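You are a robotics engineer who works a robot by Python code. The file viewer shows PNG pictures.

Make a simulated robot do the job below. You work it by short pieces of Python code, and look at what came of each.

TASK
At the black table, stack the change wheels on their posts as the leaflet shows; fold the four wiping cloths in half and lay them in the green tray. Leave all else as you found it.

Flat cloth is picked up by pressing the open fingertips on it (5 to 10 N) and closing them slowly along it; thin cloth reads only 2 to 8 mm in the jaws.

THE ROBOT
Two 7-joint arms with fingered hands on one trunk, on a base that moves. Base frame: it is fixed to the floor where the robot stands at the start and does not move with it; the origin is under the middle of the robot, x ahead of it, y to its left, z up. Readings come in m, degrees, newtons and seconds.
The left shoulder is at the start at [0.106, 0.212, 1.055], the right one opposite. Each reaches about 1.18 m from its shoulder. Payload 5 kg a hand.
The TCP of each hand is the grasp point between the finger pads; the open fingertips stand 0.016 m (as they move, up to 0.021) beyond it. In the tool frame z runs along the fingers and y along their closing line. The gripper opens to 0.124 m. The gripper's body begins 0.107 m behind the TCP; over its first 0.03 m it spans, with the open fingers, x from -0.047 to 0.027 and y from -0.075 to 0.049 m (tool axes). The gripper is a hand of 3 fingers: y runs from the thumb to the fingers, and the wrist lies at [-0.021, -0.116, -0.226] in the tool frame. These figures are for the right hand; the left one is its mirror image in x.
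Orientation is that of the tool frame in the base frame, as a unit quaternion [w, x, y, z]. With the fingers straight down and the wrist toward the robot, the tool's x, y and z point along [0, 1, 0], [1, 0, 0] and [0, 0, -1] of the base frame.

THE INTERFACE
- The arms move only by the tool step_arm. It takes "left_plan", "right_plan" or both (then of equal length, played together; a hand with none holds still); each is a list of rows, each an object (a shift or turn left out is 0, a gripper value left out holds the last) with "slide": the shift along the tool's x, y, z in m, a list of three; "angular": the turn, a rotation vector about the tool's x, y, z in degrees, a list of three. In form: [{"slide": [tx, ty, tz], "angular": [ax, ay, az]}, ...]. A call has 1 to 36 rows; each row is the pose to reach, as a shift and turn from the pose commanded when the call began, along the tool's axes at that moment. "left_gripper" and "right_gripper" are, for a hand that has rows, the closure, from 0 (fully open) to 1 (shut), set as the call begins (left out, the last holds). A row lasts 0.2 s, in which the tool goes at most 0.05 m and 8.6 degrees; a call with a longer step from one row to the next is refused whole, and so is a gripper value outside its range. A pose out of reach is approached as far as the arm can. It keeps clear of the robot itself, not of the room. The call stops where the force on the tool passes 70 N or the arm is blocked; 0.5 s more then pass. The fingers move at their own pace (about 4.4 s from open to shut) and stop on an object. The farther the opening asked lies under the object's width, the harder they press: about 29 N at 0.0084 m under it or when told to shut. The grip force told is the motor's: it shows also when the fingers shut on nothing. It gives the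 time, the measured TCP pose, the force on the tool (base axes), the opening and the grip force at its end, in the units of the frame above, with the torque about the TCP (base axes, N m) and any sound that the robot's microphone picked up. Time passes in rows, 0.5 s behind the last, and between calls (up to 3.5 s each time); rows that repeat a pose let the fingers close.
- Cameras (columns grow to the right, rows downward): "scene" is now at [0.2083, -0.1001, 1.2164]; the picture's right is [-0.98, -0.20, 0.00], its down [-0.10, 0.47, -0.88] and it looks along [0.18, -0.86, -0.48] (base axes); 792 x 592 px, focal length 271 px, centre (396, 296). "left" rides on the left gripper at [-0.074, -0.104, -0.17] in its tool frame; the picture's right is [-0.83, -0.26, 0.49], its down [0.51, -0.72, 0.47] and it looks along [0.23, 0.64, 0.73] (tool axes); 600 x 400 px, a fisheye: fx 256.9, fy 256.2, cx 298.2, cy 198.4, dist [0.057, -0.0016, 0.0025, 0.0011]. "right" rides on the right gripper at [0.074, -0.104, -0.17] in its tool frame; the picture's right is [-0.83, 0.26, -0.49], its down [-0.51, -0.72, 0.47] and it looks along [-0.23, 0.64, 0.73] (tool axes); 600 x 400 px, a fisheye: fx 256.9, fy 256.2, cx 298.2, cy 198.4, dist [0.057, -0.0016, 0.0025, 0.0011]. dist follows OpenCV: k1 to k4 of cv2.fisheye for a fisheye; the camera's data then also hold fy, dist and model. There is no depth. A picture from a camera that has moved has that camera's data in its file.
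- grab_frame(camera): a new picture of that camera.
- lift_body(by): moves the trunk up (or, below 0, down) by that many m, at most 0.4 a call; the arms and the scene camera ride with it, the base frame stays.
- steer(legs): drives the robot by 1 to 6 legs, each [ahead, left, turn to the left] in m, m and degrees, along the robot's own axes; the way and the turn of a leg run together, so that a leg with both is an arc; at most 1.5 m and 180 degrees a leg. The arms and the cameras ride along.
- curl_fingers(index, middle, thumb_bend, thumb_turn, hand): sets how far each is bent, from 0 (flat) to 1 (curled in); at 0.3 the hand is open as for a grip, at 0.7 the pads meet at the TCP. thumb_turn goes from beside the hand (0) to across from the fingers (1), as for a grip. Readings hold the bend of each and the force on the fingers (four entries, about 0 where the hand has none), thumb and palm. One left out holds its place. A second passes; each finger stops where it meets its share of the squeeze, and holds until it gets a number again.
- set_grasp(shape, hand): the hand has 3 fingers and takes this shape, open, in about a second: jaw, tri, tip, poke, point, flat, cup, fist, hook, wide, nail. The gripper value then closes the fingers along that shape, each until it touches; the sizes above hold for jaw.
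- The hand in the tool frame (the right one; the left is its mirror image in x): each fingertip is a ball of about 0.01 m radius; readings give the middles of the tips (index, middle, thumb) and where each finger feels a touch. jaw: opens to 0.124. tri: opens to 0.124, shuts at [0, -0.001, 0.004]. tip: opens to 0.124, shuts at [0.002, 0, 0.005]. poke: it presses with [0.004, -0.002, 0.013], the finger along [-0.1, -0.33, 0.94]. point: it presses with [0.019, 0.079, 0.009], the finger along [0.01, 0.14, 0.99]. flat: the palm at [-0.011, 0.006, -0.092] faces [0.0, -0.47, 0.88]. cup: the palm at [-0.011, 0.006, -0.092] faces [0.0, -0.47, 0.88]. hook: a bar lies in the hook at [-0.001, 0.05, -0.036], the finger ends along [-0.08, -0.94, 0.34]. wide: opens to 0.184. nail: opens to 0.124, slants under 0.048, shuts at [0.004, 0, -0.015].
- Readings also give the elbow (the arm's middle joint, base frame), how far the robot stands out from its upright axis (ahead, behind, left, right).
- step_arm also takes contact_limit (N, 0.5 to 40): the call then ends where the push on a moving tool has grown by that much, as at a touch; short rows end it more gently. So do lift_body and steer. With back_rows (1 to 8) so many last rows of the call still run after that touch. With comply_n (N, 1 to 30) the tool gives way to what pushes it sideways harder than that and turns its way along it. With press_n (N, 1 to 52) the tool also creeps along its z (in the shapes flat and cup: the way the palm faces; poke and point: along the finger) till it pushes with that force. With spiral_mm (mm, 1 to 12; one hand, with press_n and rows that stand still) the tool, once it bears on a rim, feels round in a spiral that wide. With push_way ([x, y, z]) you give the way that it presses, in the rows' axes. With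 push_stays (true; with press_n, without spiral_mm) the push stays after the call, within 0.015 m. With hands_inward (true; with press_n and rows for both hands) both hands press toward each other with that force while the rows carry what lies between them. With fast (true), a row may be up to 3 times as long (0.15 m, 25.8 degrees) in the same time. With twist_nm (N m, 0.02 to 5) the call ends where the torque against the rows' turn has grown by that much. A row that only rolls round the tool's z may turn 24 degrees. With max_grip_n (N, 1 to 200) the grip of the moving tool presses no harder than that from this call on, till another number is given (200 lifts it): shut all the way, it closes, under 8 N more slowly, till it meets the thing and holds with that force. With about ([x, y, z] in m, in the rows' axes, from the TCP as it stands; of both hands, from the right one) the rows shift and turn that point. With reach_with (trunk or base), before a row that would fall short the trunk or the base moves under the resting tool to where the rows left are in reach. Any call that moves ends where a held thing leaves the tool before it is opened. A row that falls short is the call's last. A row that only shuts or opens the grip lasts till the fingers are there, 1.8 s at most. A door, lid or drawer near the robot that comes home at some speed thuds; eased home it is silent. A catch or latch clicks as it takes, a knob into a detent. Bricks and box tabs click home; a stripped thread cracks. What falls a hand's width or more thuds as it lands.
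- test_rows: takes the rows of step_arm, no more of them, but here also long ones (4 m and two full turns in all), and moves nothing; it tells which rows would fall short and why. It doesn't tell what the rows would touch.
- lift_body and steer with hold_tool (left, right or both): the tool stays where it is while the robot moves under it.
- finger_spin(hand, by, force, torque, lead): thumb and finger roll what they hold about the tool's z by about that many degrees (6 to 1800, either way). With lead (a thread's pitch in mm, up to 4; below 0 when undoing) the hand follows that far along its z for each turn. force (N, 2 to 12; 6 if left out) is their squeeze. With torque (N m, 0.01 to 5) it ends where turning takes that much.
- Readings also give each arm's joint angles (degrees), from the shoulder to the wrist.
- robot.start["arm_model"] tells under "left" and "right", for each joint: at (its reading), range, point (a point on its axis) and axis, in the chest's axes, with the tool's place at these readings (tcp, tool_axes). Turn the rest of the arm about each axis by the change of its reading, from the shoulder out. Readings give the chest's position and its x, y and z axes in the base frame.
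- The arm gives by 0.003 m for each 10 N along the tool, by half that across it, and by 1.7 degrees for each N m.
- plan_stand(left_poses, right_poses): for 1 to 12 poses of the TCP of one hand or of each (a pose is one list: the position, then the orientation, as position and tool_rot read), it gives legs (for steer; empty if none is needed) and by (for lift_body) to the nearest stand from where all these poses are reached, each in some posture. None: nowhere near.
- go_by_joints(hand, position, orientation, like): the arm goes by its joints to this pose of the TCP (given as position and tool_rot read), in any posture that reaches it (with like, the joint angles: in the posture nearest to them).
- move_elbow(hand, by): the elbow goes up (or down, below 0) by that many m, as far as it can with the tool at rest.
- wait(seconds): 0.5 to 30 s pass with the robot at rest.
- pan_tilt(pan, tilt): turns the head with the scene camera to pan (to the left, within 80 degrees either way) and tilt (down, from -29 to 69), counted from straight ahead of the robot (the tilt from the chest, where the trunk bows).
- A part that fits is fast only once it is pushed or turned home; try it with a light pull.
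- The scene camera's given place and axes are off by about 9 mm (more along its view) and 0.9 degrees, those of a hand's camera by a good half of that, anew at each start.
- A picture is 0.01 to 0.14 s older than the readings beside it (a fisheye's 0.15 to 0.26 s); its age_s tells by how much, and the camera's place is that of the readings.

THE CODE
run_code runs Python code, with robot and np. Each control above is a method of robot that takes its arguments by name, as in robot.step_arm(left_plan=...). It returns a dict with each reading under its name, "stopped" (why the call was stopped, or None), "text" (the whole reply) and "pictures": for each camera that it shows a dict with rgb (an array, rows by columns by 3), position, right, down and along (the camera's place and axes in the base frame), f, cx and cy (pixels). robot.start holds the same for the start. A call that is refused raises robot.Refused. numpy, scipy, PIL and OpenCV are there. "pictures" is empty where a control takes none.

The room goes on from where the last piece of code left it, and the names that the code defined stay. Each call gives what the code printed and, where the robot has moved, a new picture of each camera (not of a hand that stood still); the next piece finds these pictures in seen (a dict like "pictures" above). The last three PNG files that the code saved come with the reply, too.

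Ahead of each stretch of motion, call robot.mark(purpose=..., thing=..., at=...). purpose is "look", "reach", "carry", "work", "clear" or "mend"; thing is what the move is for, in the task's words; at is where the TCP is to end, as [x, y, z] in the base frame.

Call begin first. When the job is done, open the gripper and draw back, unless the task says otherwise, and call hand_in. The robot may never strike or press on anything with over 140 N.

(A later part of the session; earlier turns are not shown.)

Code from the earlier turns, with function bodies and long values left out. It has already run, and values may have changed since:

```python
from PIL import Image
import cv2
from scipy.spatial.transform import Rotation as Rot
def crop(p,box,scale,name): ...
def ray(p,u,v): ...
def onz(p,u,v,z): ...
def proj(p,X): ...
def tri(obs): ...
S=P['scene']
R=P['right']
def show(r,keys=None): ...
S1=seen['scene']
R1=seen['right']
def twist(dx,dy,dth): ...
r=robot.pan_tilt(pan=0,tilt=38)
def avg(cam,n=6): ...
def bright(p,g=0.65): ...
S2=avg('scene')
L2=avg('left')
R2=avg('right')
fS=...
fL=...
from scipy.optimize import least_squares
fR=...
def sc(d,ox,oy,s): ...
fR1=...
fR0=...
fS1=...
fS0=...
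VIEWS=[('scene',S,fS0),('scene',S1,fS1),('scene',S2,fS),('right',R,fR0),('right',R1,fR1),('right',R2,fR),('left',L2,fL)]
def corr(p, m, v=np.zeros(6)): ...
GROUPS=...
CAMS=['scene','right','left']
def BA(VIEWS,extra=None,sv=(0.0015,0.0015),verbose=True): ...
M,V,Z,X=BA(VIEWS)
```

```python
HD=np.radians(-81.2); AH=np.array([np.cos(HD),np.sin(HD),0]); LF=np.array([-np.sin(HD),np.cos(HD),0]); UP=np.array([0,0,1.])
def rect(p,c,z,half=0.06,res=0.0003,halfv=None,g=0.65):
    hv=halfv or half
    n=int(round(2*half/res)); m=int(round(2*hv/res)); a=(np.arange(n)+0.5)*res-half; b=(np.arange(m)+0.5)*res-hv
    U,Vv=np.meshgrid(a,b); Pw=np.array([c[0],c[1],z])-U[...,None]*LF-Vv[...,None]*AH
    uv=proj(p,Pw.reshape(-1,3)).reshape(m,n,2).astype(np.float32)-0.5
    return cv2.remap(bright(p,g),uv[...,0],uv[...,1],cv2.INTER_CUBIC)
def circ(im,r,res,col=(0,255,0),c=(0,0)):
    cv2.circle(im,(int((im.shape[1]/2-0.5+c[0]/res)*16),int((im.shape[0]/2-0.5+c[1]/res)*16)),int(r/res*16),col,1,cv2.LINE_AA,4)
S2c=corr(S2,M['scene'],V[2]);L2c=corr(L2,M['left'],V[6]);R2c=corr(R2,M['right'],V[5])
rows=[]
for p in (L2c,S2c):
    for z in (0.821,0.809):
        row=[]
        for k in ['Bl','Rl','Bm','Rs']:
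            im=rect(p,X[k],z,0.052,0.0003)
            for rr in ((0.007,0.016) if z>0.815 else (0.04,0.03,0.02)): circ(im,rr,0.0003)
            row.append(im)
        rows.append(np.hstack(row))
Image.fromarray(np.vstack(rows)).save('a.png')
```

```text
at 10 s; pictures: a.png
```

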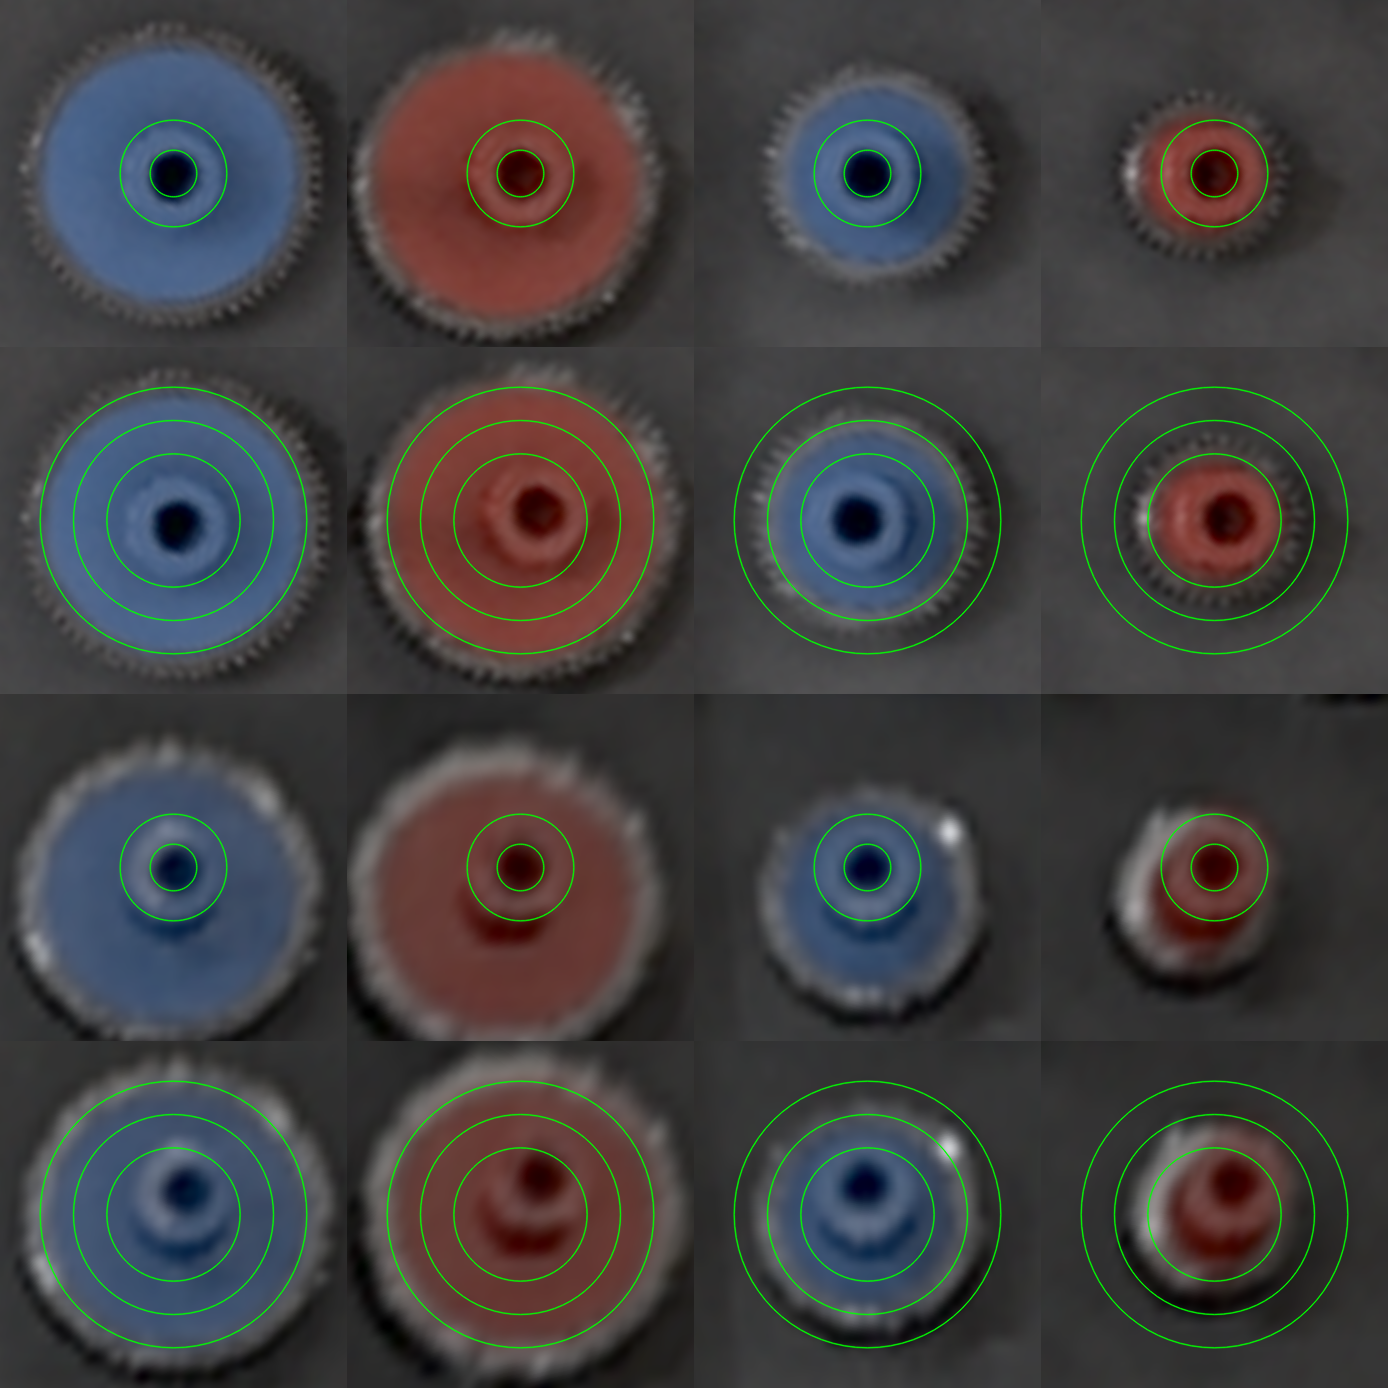

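```python
from scipy.spatial.transform import Slerp
from scipy.interpolate import CubicSpline, PchipInterpolator
ST={'r':r}
def upd(r): ST['r']=r; return r
def q2R(q): return Rot.from_quat([q[1],q[2],q[3],q[0]])
def R2q(Rr): q=Rr.as_quat(); return [q[3],q[0],q[1],q[2]]
def pose(h): r=ST['r']; return np.array(r[h+'_position']),q2R(r[h+'_tool_rot'])
def down(yaw=0,tilt=0,roll=0):
    # yaw: degrees to the left of the table's normal; tilt>0: fingers point ahead
    a=HD+np.radians(yaw); y=np.array([np.cos(a),np.sin(a),0]); z=np.array([0,0,-1.]); x=np.cross(y,z)
    return Rot.from_matrix(np.stack([x,y,z],1))*Rot.from_rotvec([-np.radians(tilt),0,0])*Rot.from_rotvec([0,np.radians(roll),0])
def torows(h,ps,Rs,base=None):
    p0,R0=base or pose(h)
    return [{'slide':[float(v) for v in R0.inv().apply(np.array(p)-p0)],'angular':[float(v) for v in np.degrees((R0.inv()*Rr).as_rotvec())]} for p,Rr in zip(ps,Rs)]
def smoothpath(pts,blend=0.04,N=400):
    pts=[np.array(p,float) for p in pts]; out=[pts[0]]
    for i in range(1,len(pts)-1):
        a,b,c=pts[i-1:i+2]; la=np.linalg.norm(b-a); lc=np.linalg.norm(c-b)
        bl=blend[i-1] if hasattr(blend,'__len__') else blend
        da=min(bl,la*(1 if i==1 else 0.5)*0.98); dc=min(bl,lc*(1 if i==len(pts)-2 else 0.5)*0.98)
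        s=b+(a-b)/max(la,1e-9)*da; e=b+(c-b)/max(lc,1e-9)*dc
        for t in np.linspace(0,1,20): out.append((1-t)**2*s+2*t*(1-t)*b+t*t*e)
    out.append(pts[-1]); out=np.array(out)
    L=np.r_[0,np.cumsum(np.linalg.norm(np.diff(out,axis=0),axis=1)+1e-9)]
    return (lambda s: np.array([np.interp(np.array(s)*L[-1],L,out[:,i]) for i in range(3)]).T),L[-1]
def ease(n,a=0.3):
    t=np.linspace(0,1,201); v=np.minimum(1,np.minimum(t/a,(1-t)/a)); v=0.12+0.88*np.sin(v*np.pi/2)
    s=np.r_[0,np.cumsum((v[1:]+v[:-1])/2)]; s/=s[-1]
    return np.interp(np.arange(1,n+1)/n,t,s)
def path(h,wps,Rend=None,n=None,vmax=0.044,wmax=7.5,blend=0.04,rot=(0,1),base=None):
    p0,R0=base or pose(h); Rend=Rend or R0
    f,Ln=smoothpath([p0]+list(wps),blend); sl=Slerp([0,1],Rot.concatenate([R0,Rend]))
    def mk(n):
        s=ease(n); ps=f(s); Rs=sl(np.clip((s-rot[0])/(rot[1]-rot[0]),0,1)); return ps,Rs
    if n is None:
        for n in range(2,60):
            ps,Rs=mk(n); Ra=Rot.concatenate([R0,Rs])
            if np.linalg.norm(np.diff(np.vstack([p0,ps]),axis=0),axis=1).max()<=vmax and np.degrees((Ra[:-1].inv()*Ra[1:]).magnitude()).max()<=wmax: break
    ps,Rs=mk(n); return torows(h,ps,Rs,base)
def basepose():
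    x,y,t=ST['r']['robot x, y, heading']; return np.array([x,y,0.]),Rot.from_euler('z',t,degrees=True)
def simstand(p,Rr,stand):
    b,Rb=basepose(); Rs=Rot.from_euler('z',stand[2],degrees=True)
    D=Rb*Rs.inv(); return b+D.apply(np.array(p)-np.array([stand[0],stand[1],0])),D*Rr
b,_=basepose(); c=b+0.12*AH+0.06*LF; stand=[c[0],c[1],-81.2]; print(stand)
for yaw in (0,20):
    ks=['Yl','dY','Rl','dR','Bl','dB','Rm','Bm','Ym','Bs','Ys','Rs']
    ps=[];Rs=[]
    for k in ks:
        p,Rr=simstand([X[k][0],X[k][1],0.83],down(yaw),stand); ps.append(p);Rs.append(Rr)
    t=robot.test_rows(right_plan=torows('right',ps,Rs)); print(yaw,t['text'])
```

```text
[np.float64(-0.10424799675912227), np.float64(-0.317308255596544), -81.2]
0 every row is in reach
right fingertips at the last pose, as now bent (base frame): [[-0.426, -0.894, 0.827], [-0.45, -0.899, 0.826], [-0.459, -0.755, 0.828]]
20 every row is in reach
right fingertips at the last pose, as now bent (base frame): [[-0.404, -0.883, 0.827], [-0.425, -0.896, 0.826], [-0.483, -0.763, 0.828]]
at 10 s; pictures: scene
```

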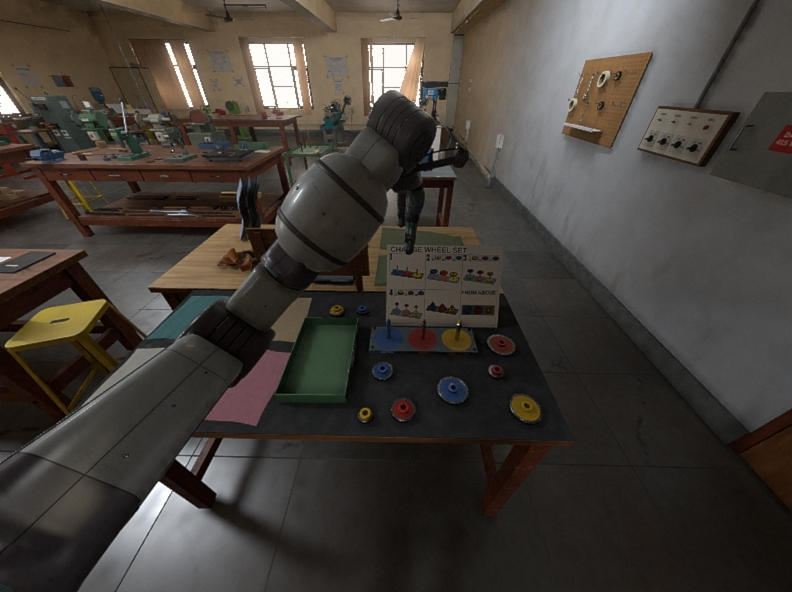

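```python
for yaw in (10,25):
    ks=['Yl','dY','Rl','dR','Bl','dB','Rm','Bm','Ym','Bs','Ys','Rs']
    t=robot.test_rows(right_plan=torows('right',[[X[k][0],X[k][1],0.83] for k in ks],[down(yaw)]*12)); print(yaw,t['text'])
print([k for k in t])
AM=robot.start['arm_model']
def fk(h,q,r=None):
    r=r or ST['r']; m=AM[h]; T=np.eye(4); pts=[]
    for a,p,q0,qi in zip(m['axis'],m['point'],m['at'],q):
        pts.append((T@np.r_[p,1])[:3]); Rm=Rot.from_rotvec(np.array(a)/np.linalg.norm(a)*np.radians(qi-q0)).as_matrix()
        D=np.eye(4);D[:3,:3]=Rm;D[:3,3]=np.array(p)-Rm@p; T=T@D
    C=np.array(r['chest axes']).T; c=np.array(r['chest position'])
    return c+C@(T@np.r_[m['tcp'],1])[:3], Rot.from_matrix(C@T[:3,:3]@np.array(m['tool_axes']).T), c+np.array(pts)@C.T
for h in('left','right'):
    p,Rr,pts=fk(h,ST['r'][h+'_joint angles']); print(h,p.round(4),pose(h)[0],np.degrees((Rr.inv()*pose(h)[1]).magnitude()),pts[3].round(3),ST['r'][h+'_elbow'])
```

```text
10 right hand would fall short: row 9, 10 (row 9: the arm is stretched; short by 0.061 m and 0.0 degrees; another posture of the arm reaches the last pose; with reach_with the robot looks for a place from which the rows are in reach)
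right fingertips at the last pose, as now bent (base frame): [[-0.35, -0.994, 0.827], [-0.373, -1.003, 0.826], [-0.404, -0.862, 0.829]]
25 right hand would fall short: row 9, 10 (row 9: the arm is stretched; short by 0.062 m and 0.0 degrees; another posture of the arm reaches the last pose; with reach_with the robot looks for a place from which the rows are in reach)
right fingertips at the last pose, as now bent (base frame): [[-0.334, -0.984, 0.827], [-0.354, -0.999, 0.826], [-0.421, -0.87, 0.829]]
['stopped', 'text', 'right hand would fall short', 'right fingertips at the last pose, as now bent (base frame)', 'pictures']
left [-0.0806 -0.9532  1.2404] [-0.081  -0.9532  1.2413] 0.15363398131157685 [ 0.174 -0.613  1.182] [0.1739, -0.6128, 1.1819]
right [-0.7459 -0.4181  1.319 ] [-0.7463 -0.4177  1.3191] 0.12158186789420843 [-0.759  0.017  1.248] [-0.7589, 0.0181, 1.2481]
at 10 s; pictures: scene
```

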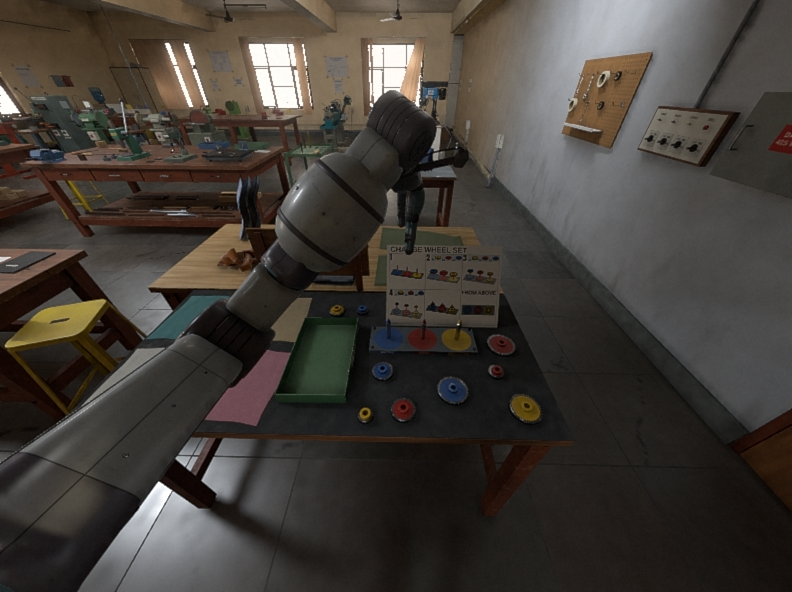

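```python
def st(r,h='right'):
    print('t',r['time'],'stopped',r['stopped'],'| pos',r[h+'_position'],'F',r[h+'_contact_force'],'T',r[h+'_ft_torque'],'w',r[h+'_width'],'g',r[h+'_grip_force'])
    print('   tips',r[h+'_fingertips'],'ff',r[h+'_finger forces'],'q',r[h+'_joint angles'],'elbow',r[h+'_elbow'])
    ex={k:v for k,v in r.items() if k not in KNOWN}
    if ex: print('   extra',ex)
KNOWN=set(robot.start.keys())
def fl(p): return [round(float(v),4) for v in p]
robot.mark(purpose='reach',thing='large yellow change wheel',at=fl([X['Yl'][0],X['Yl'][1],0.83]))
r=upd(robot.steer(legs=[[0.12,0.06,-1.1]])); show(r,['stopped','robot','position','stands'])
b,_=basepose()
tgtR=np.array([X['Yl'][0],X['Yl'][1],0.89])
tgtL=b+0.45*AH+0.48*LF+[0,0,1.02]
pr=path('right',[tgtR+[0,0,0.12],tgtR],down(0),blend=0.12)
pl=path('left',[tgtL],down(0),n=len(pr))
print(len(pr)); print(robot.test_rows(right_plan=pr,left_plan=pl)['text'])
```

```text
stopped None
left_position [-0.0146, -1.0674, 1.2414]
right_position [-0.6705, -0.5202, 1.3194]
robot x, y, heading [-0.1005, -0.3164, -81.5]
stands out [0.85, 0.41, 0.36, 0.68]
chest position [-0.1001, -0.3186, 1.3645]
17
right hand would fall short: row 7, 8, 9 (row 7: joint 4 at its end (1 is at the shoulder); short by 0.011 m and 0.0 degrees; another posture of the arm reaches the last pose; with reach_with the robot looks for a place from which the rows are in reach)
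left fingertips at the last pose, as now bent (base frame): [[0.445, -0.759, 1.017], [0.47, -0.756, 1.016], [0.432, -0.616, 1.019]]
right fingertips at the last pose, as now bent (base frame): [[-0.428, -0.884, 0.886], [-0.453, -0.889, 0.885], [-0.459, -0.745, 0.888]]
at 12 s; pictures: scene, right, left
```

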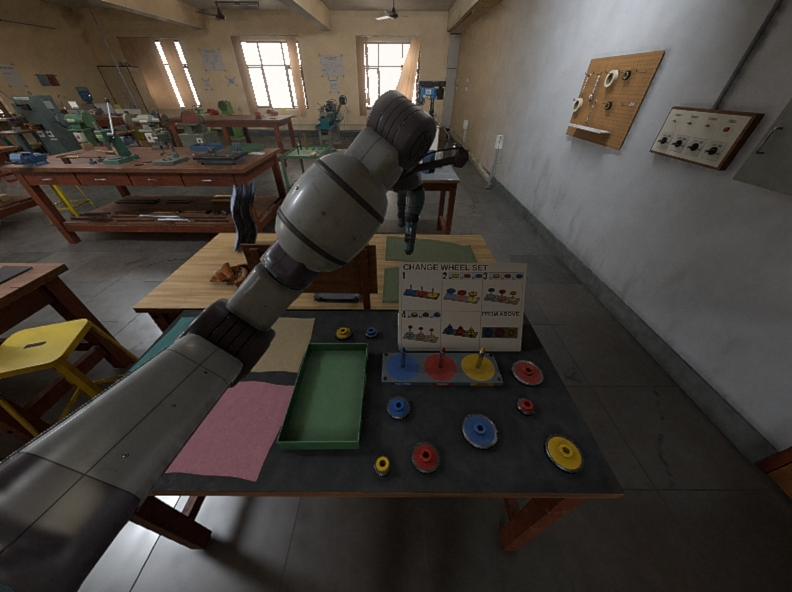

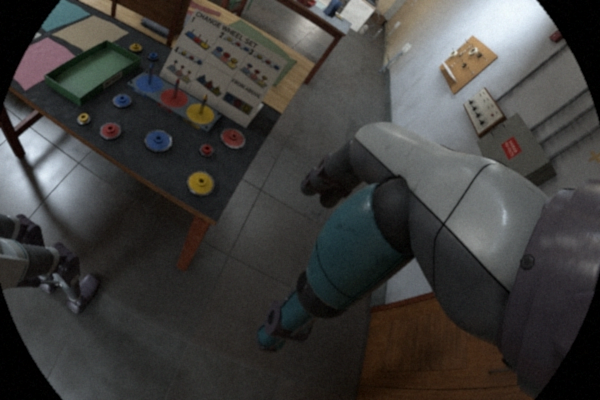

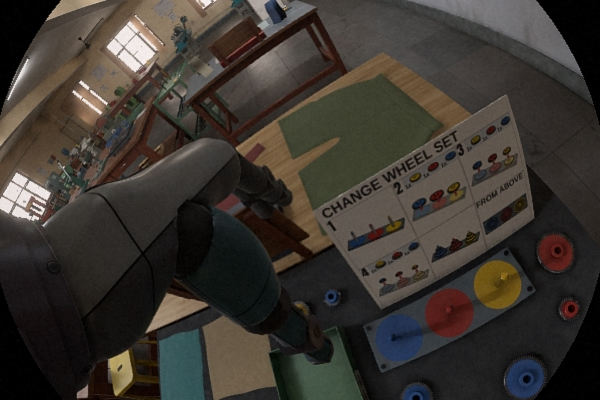

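```python
S3=avg('scene');L3=avg('left');R3=avg('right')
via=b+0.40*AH-0.57*LF+[0,0,1.12]
pr=path('right',[via,tgtR+[0,0,0.05],tgtR],down(0),blend=[0.25,0.05])
pl=path('left',[tgtL],down(0),n=len(pr))
t=robot.test_rows(right_plan=pr,left_plan=pl); print(len(pr),t['text'])
if 'every row' in t['text']:
    r=upd(robot.step_arm(right_plan=pr,left_plan=pl,right_gripper=0.55)); st(r); st(r,'left')
```

```text
18 every row is in reach
left fingertips at the last pose, as now bent (base frame): [[0.445, -0.759, 1.017], [0.47, -0.756, 1.016], [0.432, -0.616, 1.019]]
right fingertips at the last pose, as now bent (base frame): [[-0.428, -0.884, 0.886], [-0.453, -0.889, 0.885], [-0.459, -0.745, 0.888]]
t 16.3 stopped None | pos [-0.448, -0.8155, 0.8899] F [0.1, 0.2, 0.2] T [0.0, 0.03, -0.02] w 0.0524 g 0.1
   tips [[0.0081, 0.0367, 0.0054], [-0.0158, 0.0378, 0.0051], [-0.0008, -0.0375, 0.0039]] ff [0.0, 0.0, 0.0, 0.1, 0.0, 0.0] q [-32.4, 81.3, 10.3, 130.5, 27.5, -45.3, 60.6] elbow [-0.7781, -0.4189, 1.288]
   extra {"left joints allow a turn about the tool's z of": [360.0, -90.0], "right joints allow a turn about the tool's z of": [120.0, -30.0]}
t 16.3 stopped None | pos [0.4428, -0.6867, 1.0208] F [-0.2, -0.3, 0.1] T [0.06, -0.04, 0.0] w 0.1237 g 0.1
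   tips [[-0.0083, 0.0704, 0.0044], [0.0163, 0.0712, 0.0046], [-0.0001, -0.0716, 0.0023]] ff [0.0, 0.0, 0.0, 0.0, 0.1, 0.0] q [27.3, 109.8, -46.2, 132.1, 43.7, -29.8, 64.7] elbow [0.5639, -0.225, 1.499]
   extra {"left joints allow a turn about the tool's z of": [360.0, -90.0], "right joints allow a turn about the tool's z of": [120.0, -30.0]}
at 16 s; pictures: scene, right, left
```

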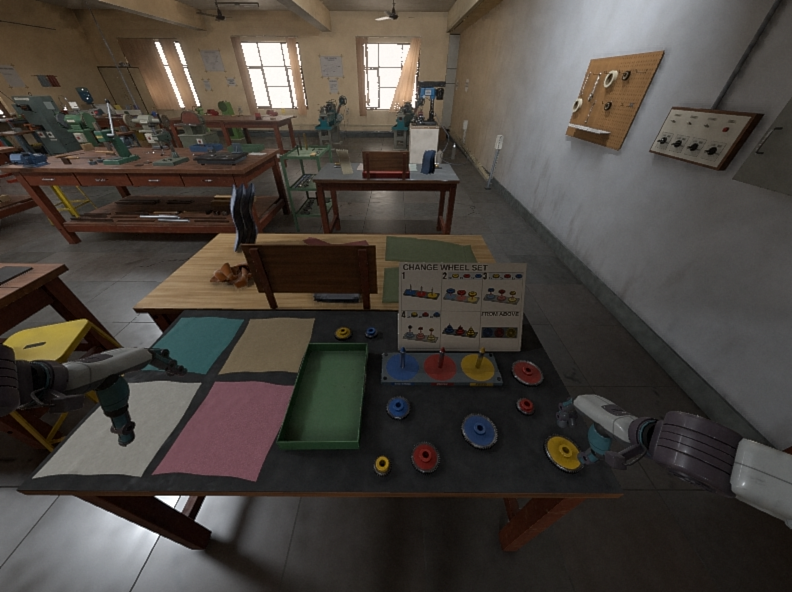

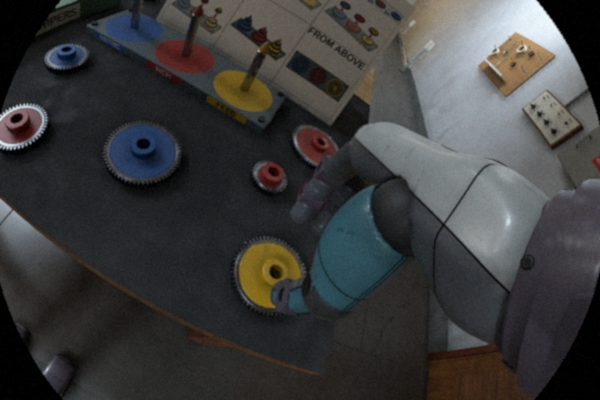

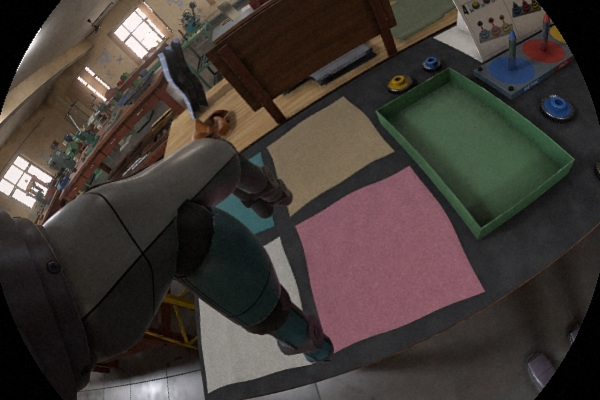

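```python
R4=avg('right',8);S4=avg('scene');L4=avg('left')
def overlay(p,box,s,name,pts,g=0.65):
    im=Image.fromarray(bright(p,g)).crop(box); im=np.array(im.resize((int(im.width*s),int(im.height*s)),Image.BICUBIC))
    for k,x in pts.items():
        u,v=proj(p,x)[0]; u=(u-box[0])*s; v=(v-box[1])*s
        if -50<u<5000 and -50<v<5000:
            cv2.drawMarker(im,(int(u),int(v)),(0,255,0),cv2.MARKER_CROSS,9,1); cv2.putText(im,k,(int(u)+8,int(v)-8),0,0.4,(0,255,0),1)
    Image.fromarray(im).save(name)
R4c=corr(R4,M['right'])
overlay(R4c,(0,0,350,200),4,'a.png',X)
overlay(R4c,(210,130,360,330),7,'b.png',X)
overlay(corr(L4,M['left']),(260,10,600,360),4,'c.png',X)
```

```text
at 16 s; pictures: a.png, b.png, c.png
```

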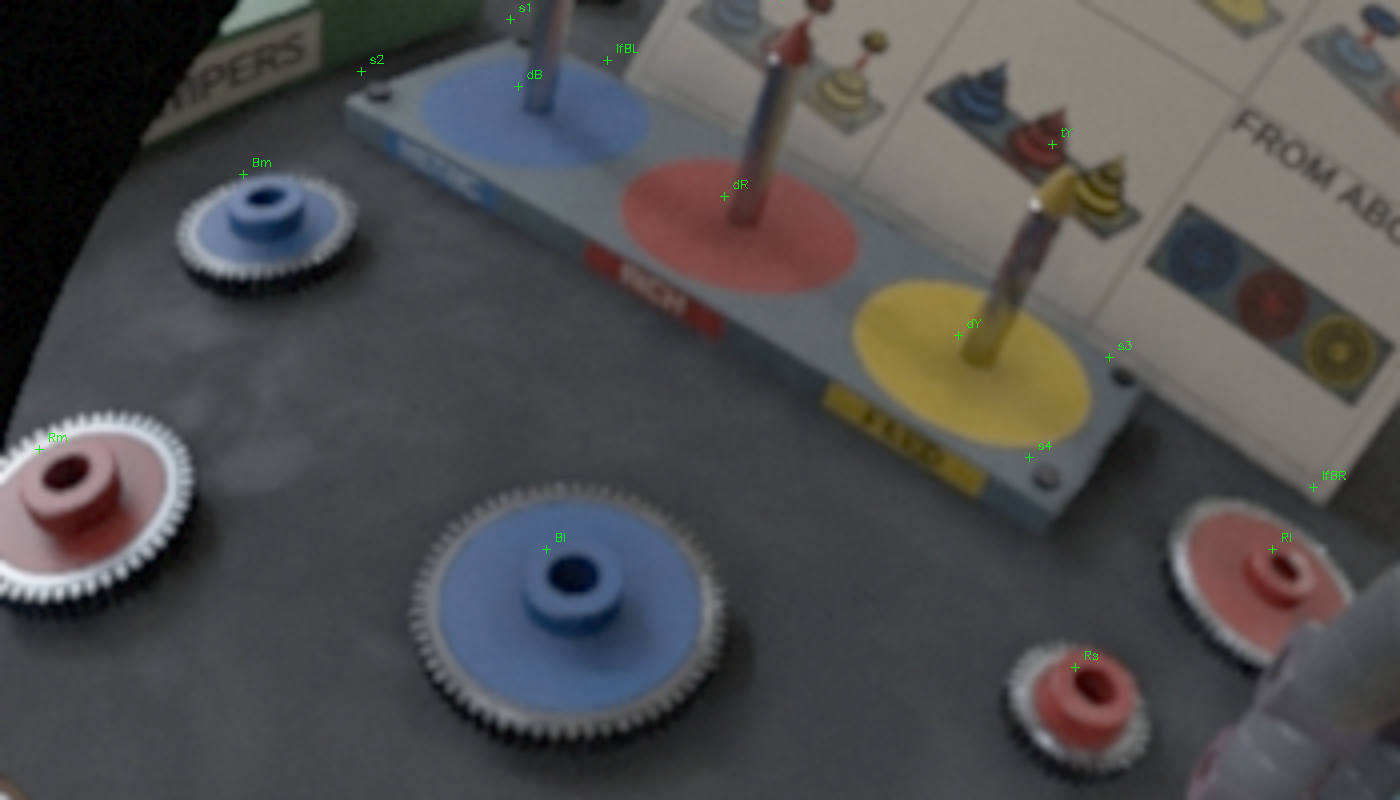

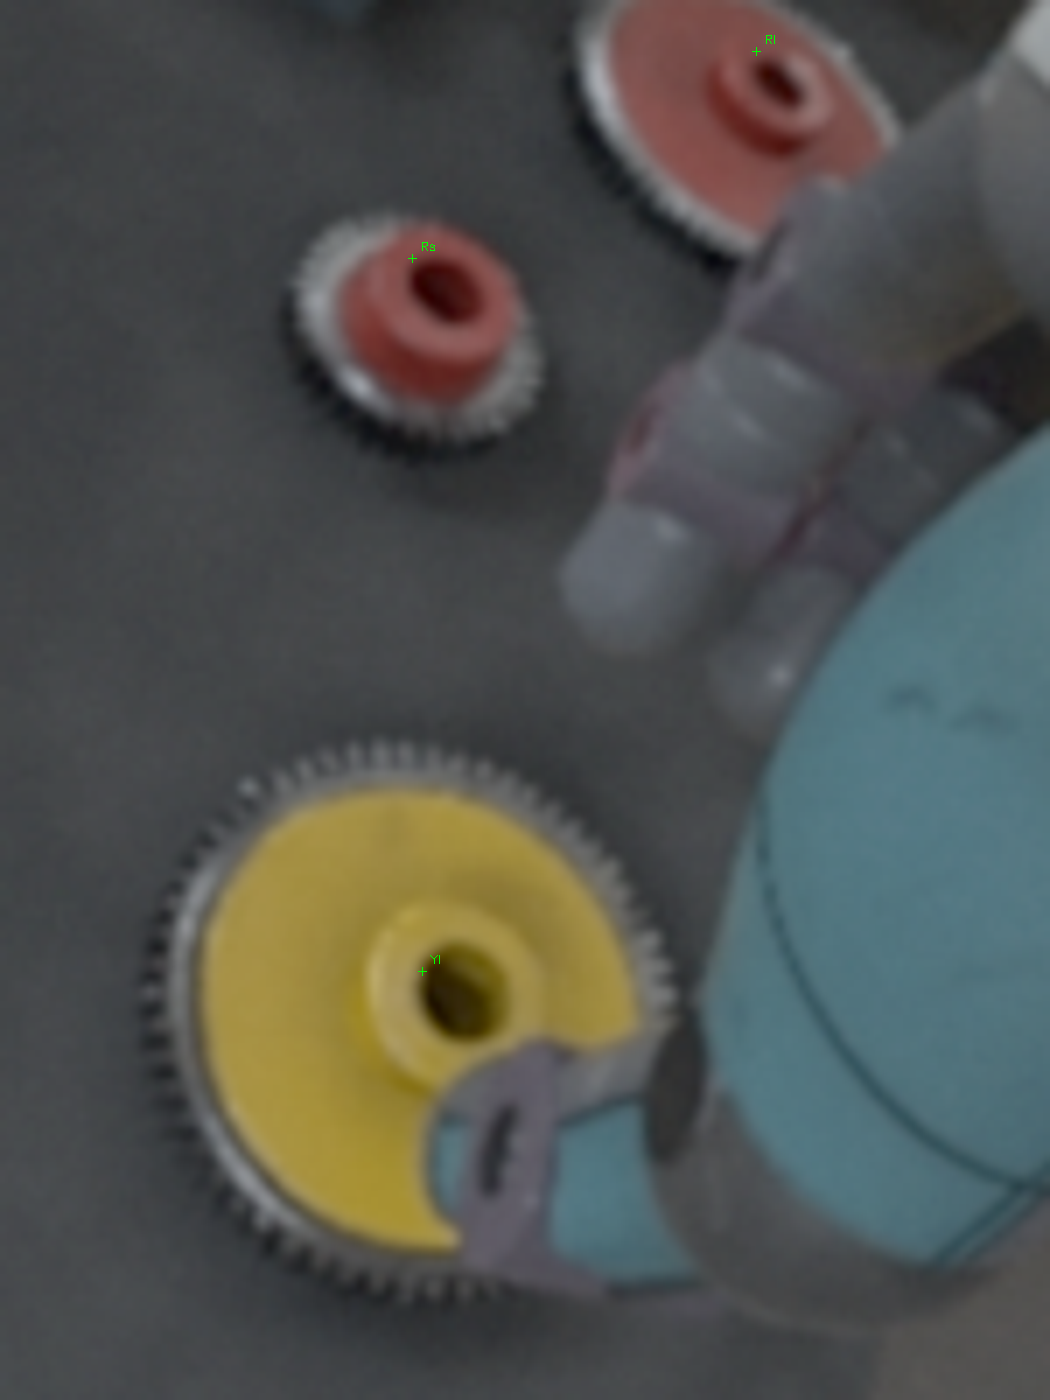

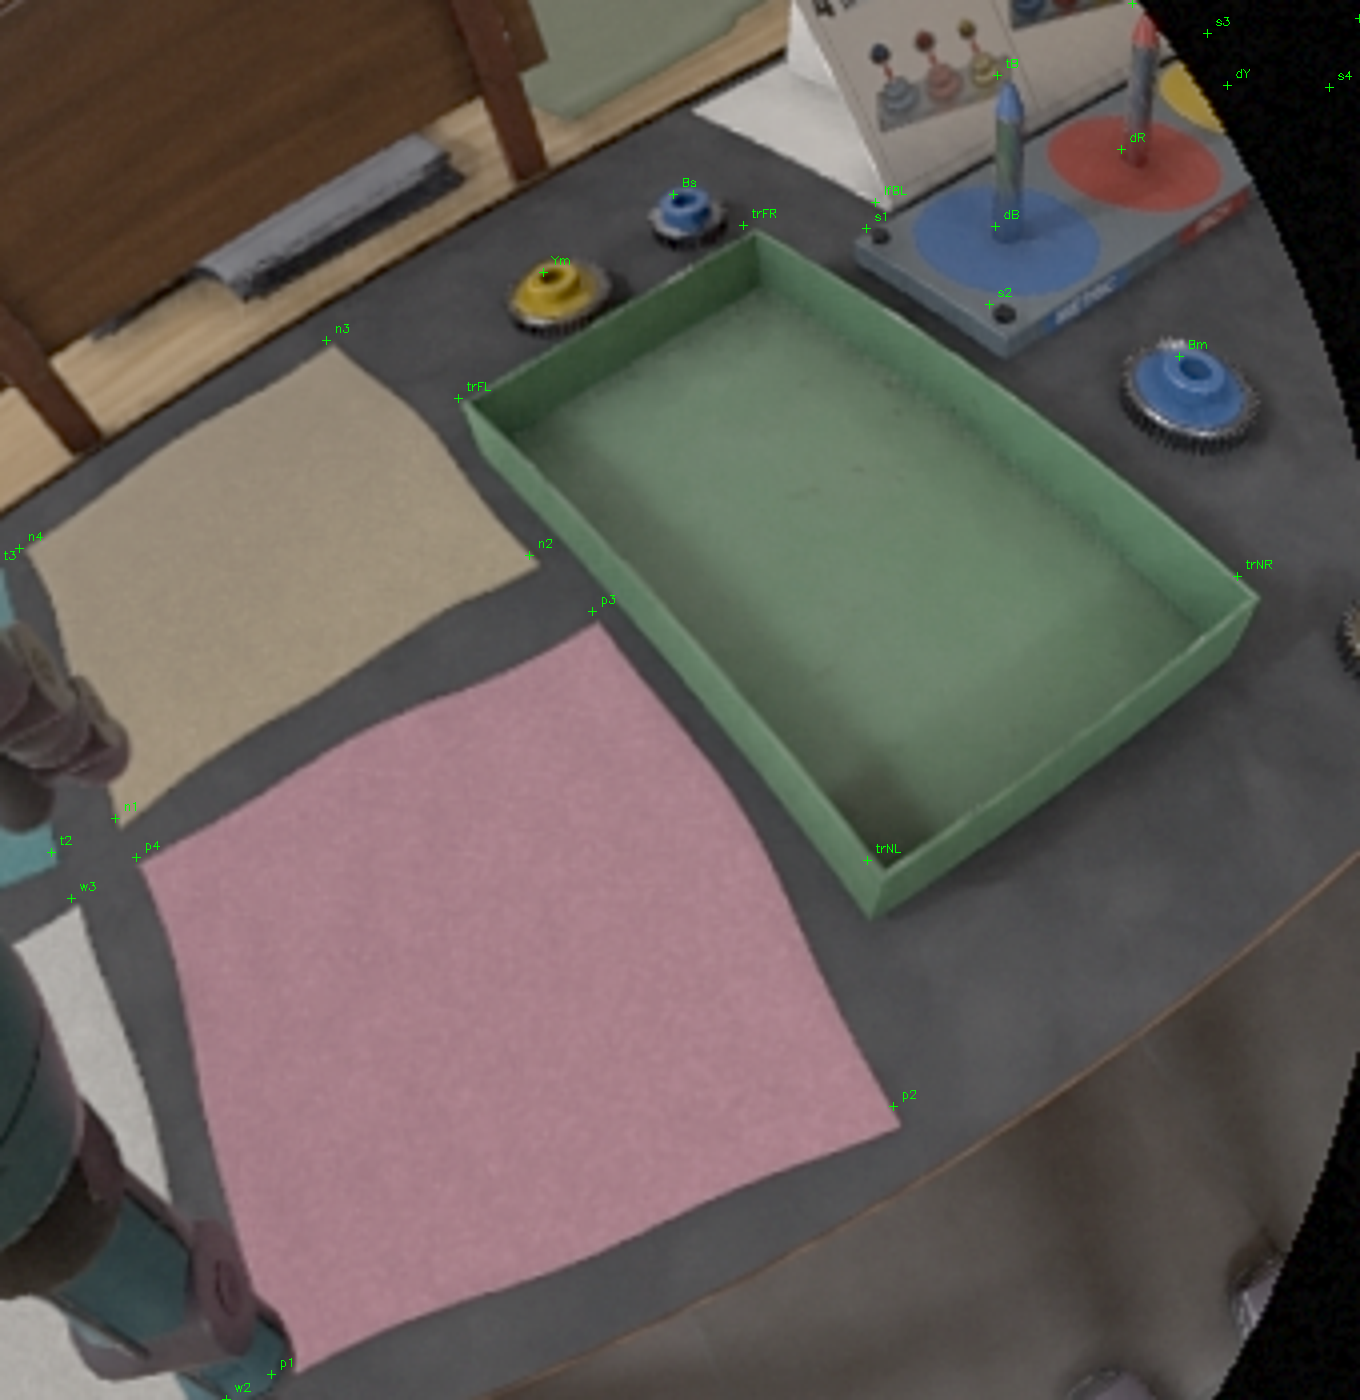

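```python
def toolcam(p,tcp,Rt):
    q=dict(p); q['position']=Rt.inv().apply(np.array(p['position'])-tcp)
    for k in('right','down','along'): q[k]=Rt.inv().apply(np.array(p[k]))
    return q
TC={h:toolcam(im,*pose(h)) for h,im in(('right',R4),('left',L4))}
for h in TC: print(h,{k:np.round(TC[h][k],4) for k in('position','right','down','along')})
def balls(p,tc,tips,box,s,g=0.55):
    im=Image.fromarray(bright(p,g)).crop(box); im=np.array(im.resize((int(im.width*s),int(im.height*s)),Image.BICUBIC))
    for t in tips:
        d=np.array(t)-tc['position']; d/=np.linalg.norm(d); a=np.cross(d,[0,0,1.]);a/=np.linalg.norm(a);c=np.cross(d,a)
        an=np.linspace(0,2*np.pi,40); uv=(proj(tc,np.array(t)+0.01*(np.outer(np.cos(an),a)+np.outer(np.sin(an),c)))-box[:2])*s
        for u,v in uv: cv2.circle(im,(int(u),int(v)),1,(0,255,0),-1)
    return im
tipsO=robot.start['right_fingertips']; tips4=ST['r']['right_fingertips']
a=balls(R3,TC['right'],tipsO,(285,155,355,225),9); c=balls(R3,TC['right'],tipsO,(240,300,310,370),9)
d=balls(R4,TC['right'],tips4,(275,180,345,250),9); e=balls(R4,TC['right'],tips4,(255,260,325,330),9)
Image.fromarray(np.vstack([np.hstack([a,c]),np.hstack([d,e])])).save('a.png')
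tl=ST['r']['left_fingertips']
a=balls(L4,TC['left'],tl,(240,160,310,230),9); c=balls(L4,TC['left'],tl,(280,305,350,375),9)
Image.fromarray(np.hstack([a,c])).save('b.png')
```

```text
right {'position': array([ 0.0735, -0.1044, -0.17  ]), 'right': array([-0.8299,  0.2614, -0.4928]), 'down': array([-0.507 , -0.7218,  0.471 ]), 'along': array([-0.2327,  0.6407,  0.7316])}
left {'position': array([-0.0739, -0.1029, -0.1688]), 'right': array([-0.8312, -0.2608,  0.4909]), 'down': array([ 0.5053, -0.7226,  0.4717]), 'along': array([0.2318, 0.6401, 0.7324])}
at 16 s; pictures: a.png, b.png
```

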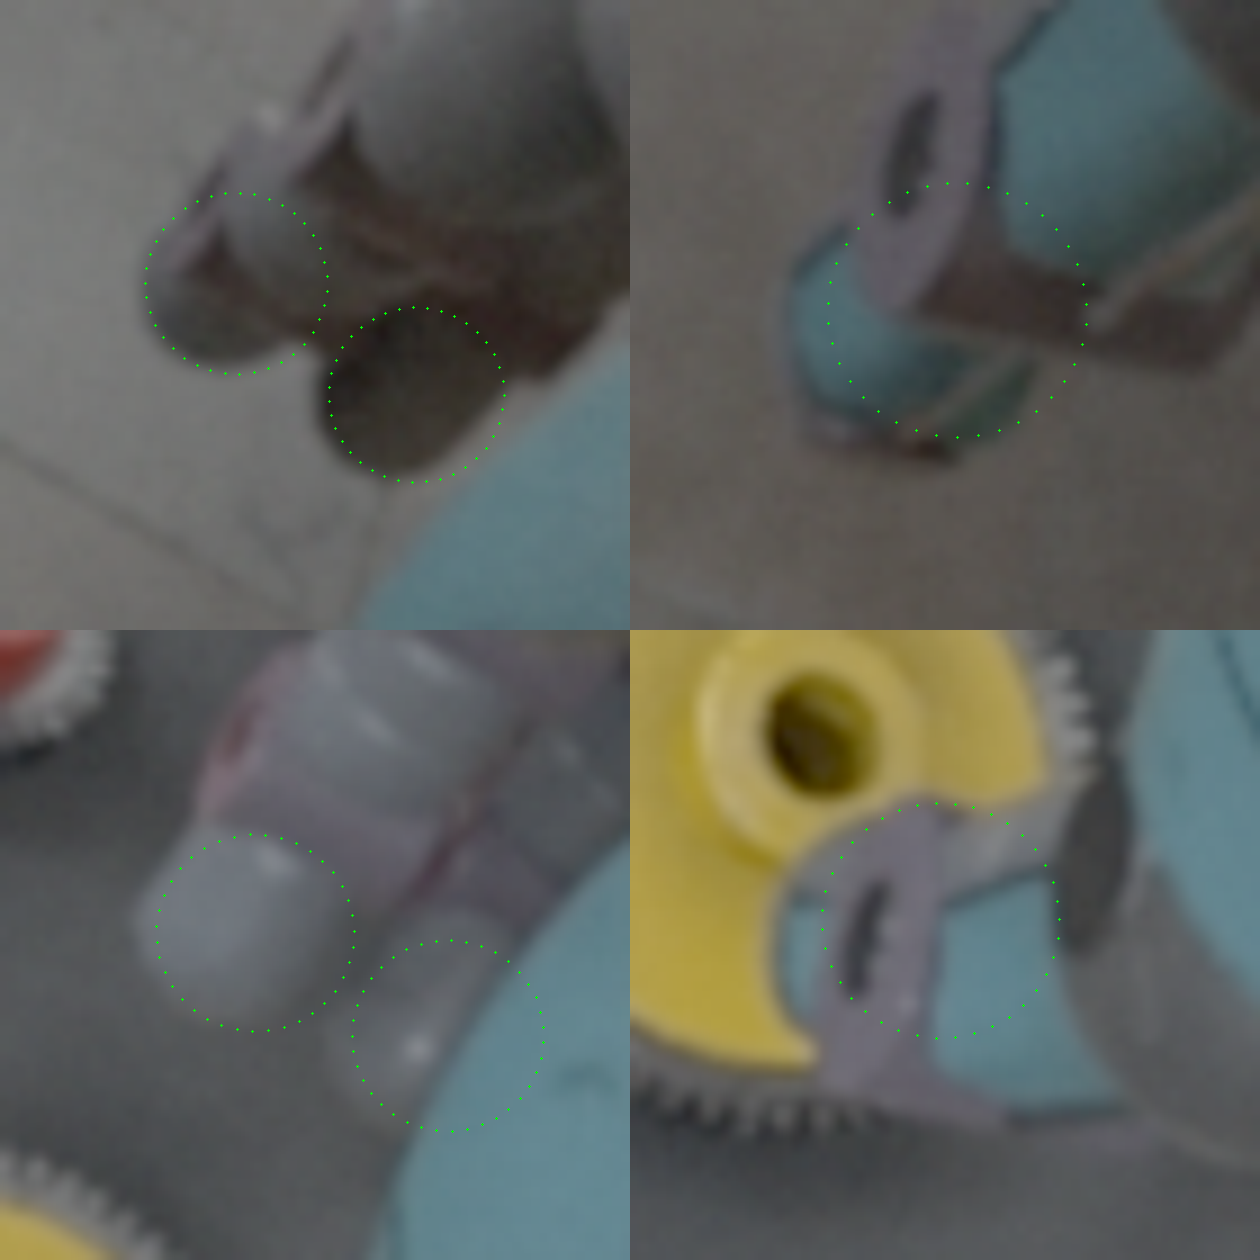

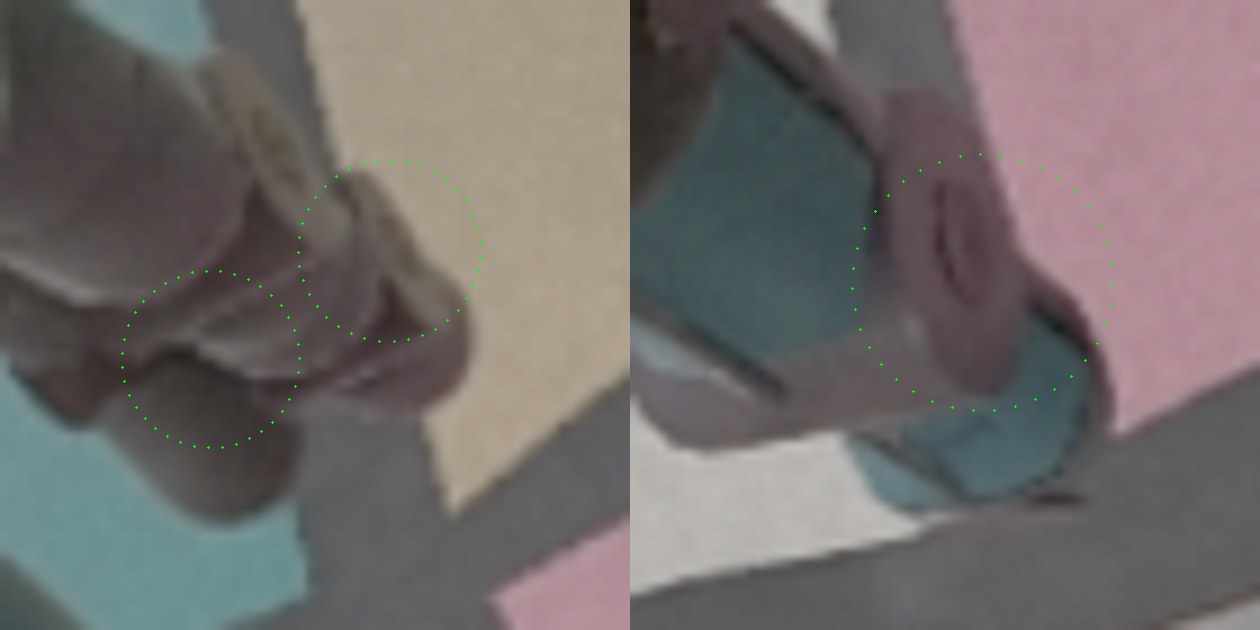

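```python
fR4=sc(dict(Bm=(261,197),Rm=(65,471),Bl=(574,573),s2=(379,93),s4=(1046,477),s3=(1123,377),dB=(537,111),dR=(742,222),dY=(976,358),tY=(1070,165),tR=(805,20),lfBR=(1325,505)),0,0,4)
fR4.update(sc(dict(Yl=(463,992),Rs=(447,291),Rl=(778,82)),210,130,7))
fL4=sc(dict(Ym=(555,276),Bs=(686,202),Bm=(1192,369),s1=(879,237),s2=(1004,315),dB=(1007,238),dR=(1134,162),tB=(1009,79),tR=(1146,14),trFR=(757,231),trFL=(465,402),trNL=(882,877),trNR=(1257,598),p1=(296,1371),p2=(900,1127),p3=(598,623),p4=(139,864),n1=(119,827),n2=(540,566),n3=(333,347),n4=(26,549),w3=(80,906),t2=(56,864),lfBL=(889,209)),260,10,4)
overlay(corr(S4,M['scene']),(270,255,630,500),3.9,'a.png',{})
overlay(corr(S4,M['scene']),(10,300,330,500),4.3,'b.png',{})
```

```text
at 16 s; pictures: a.png, b.png
```

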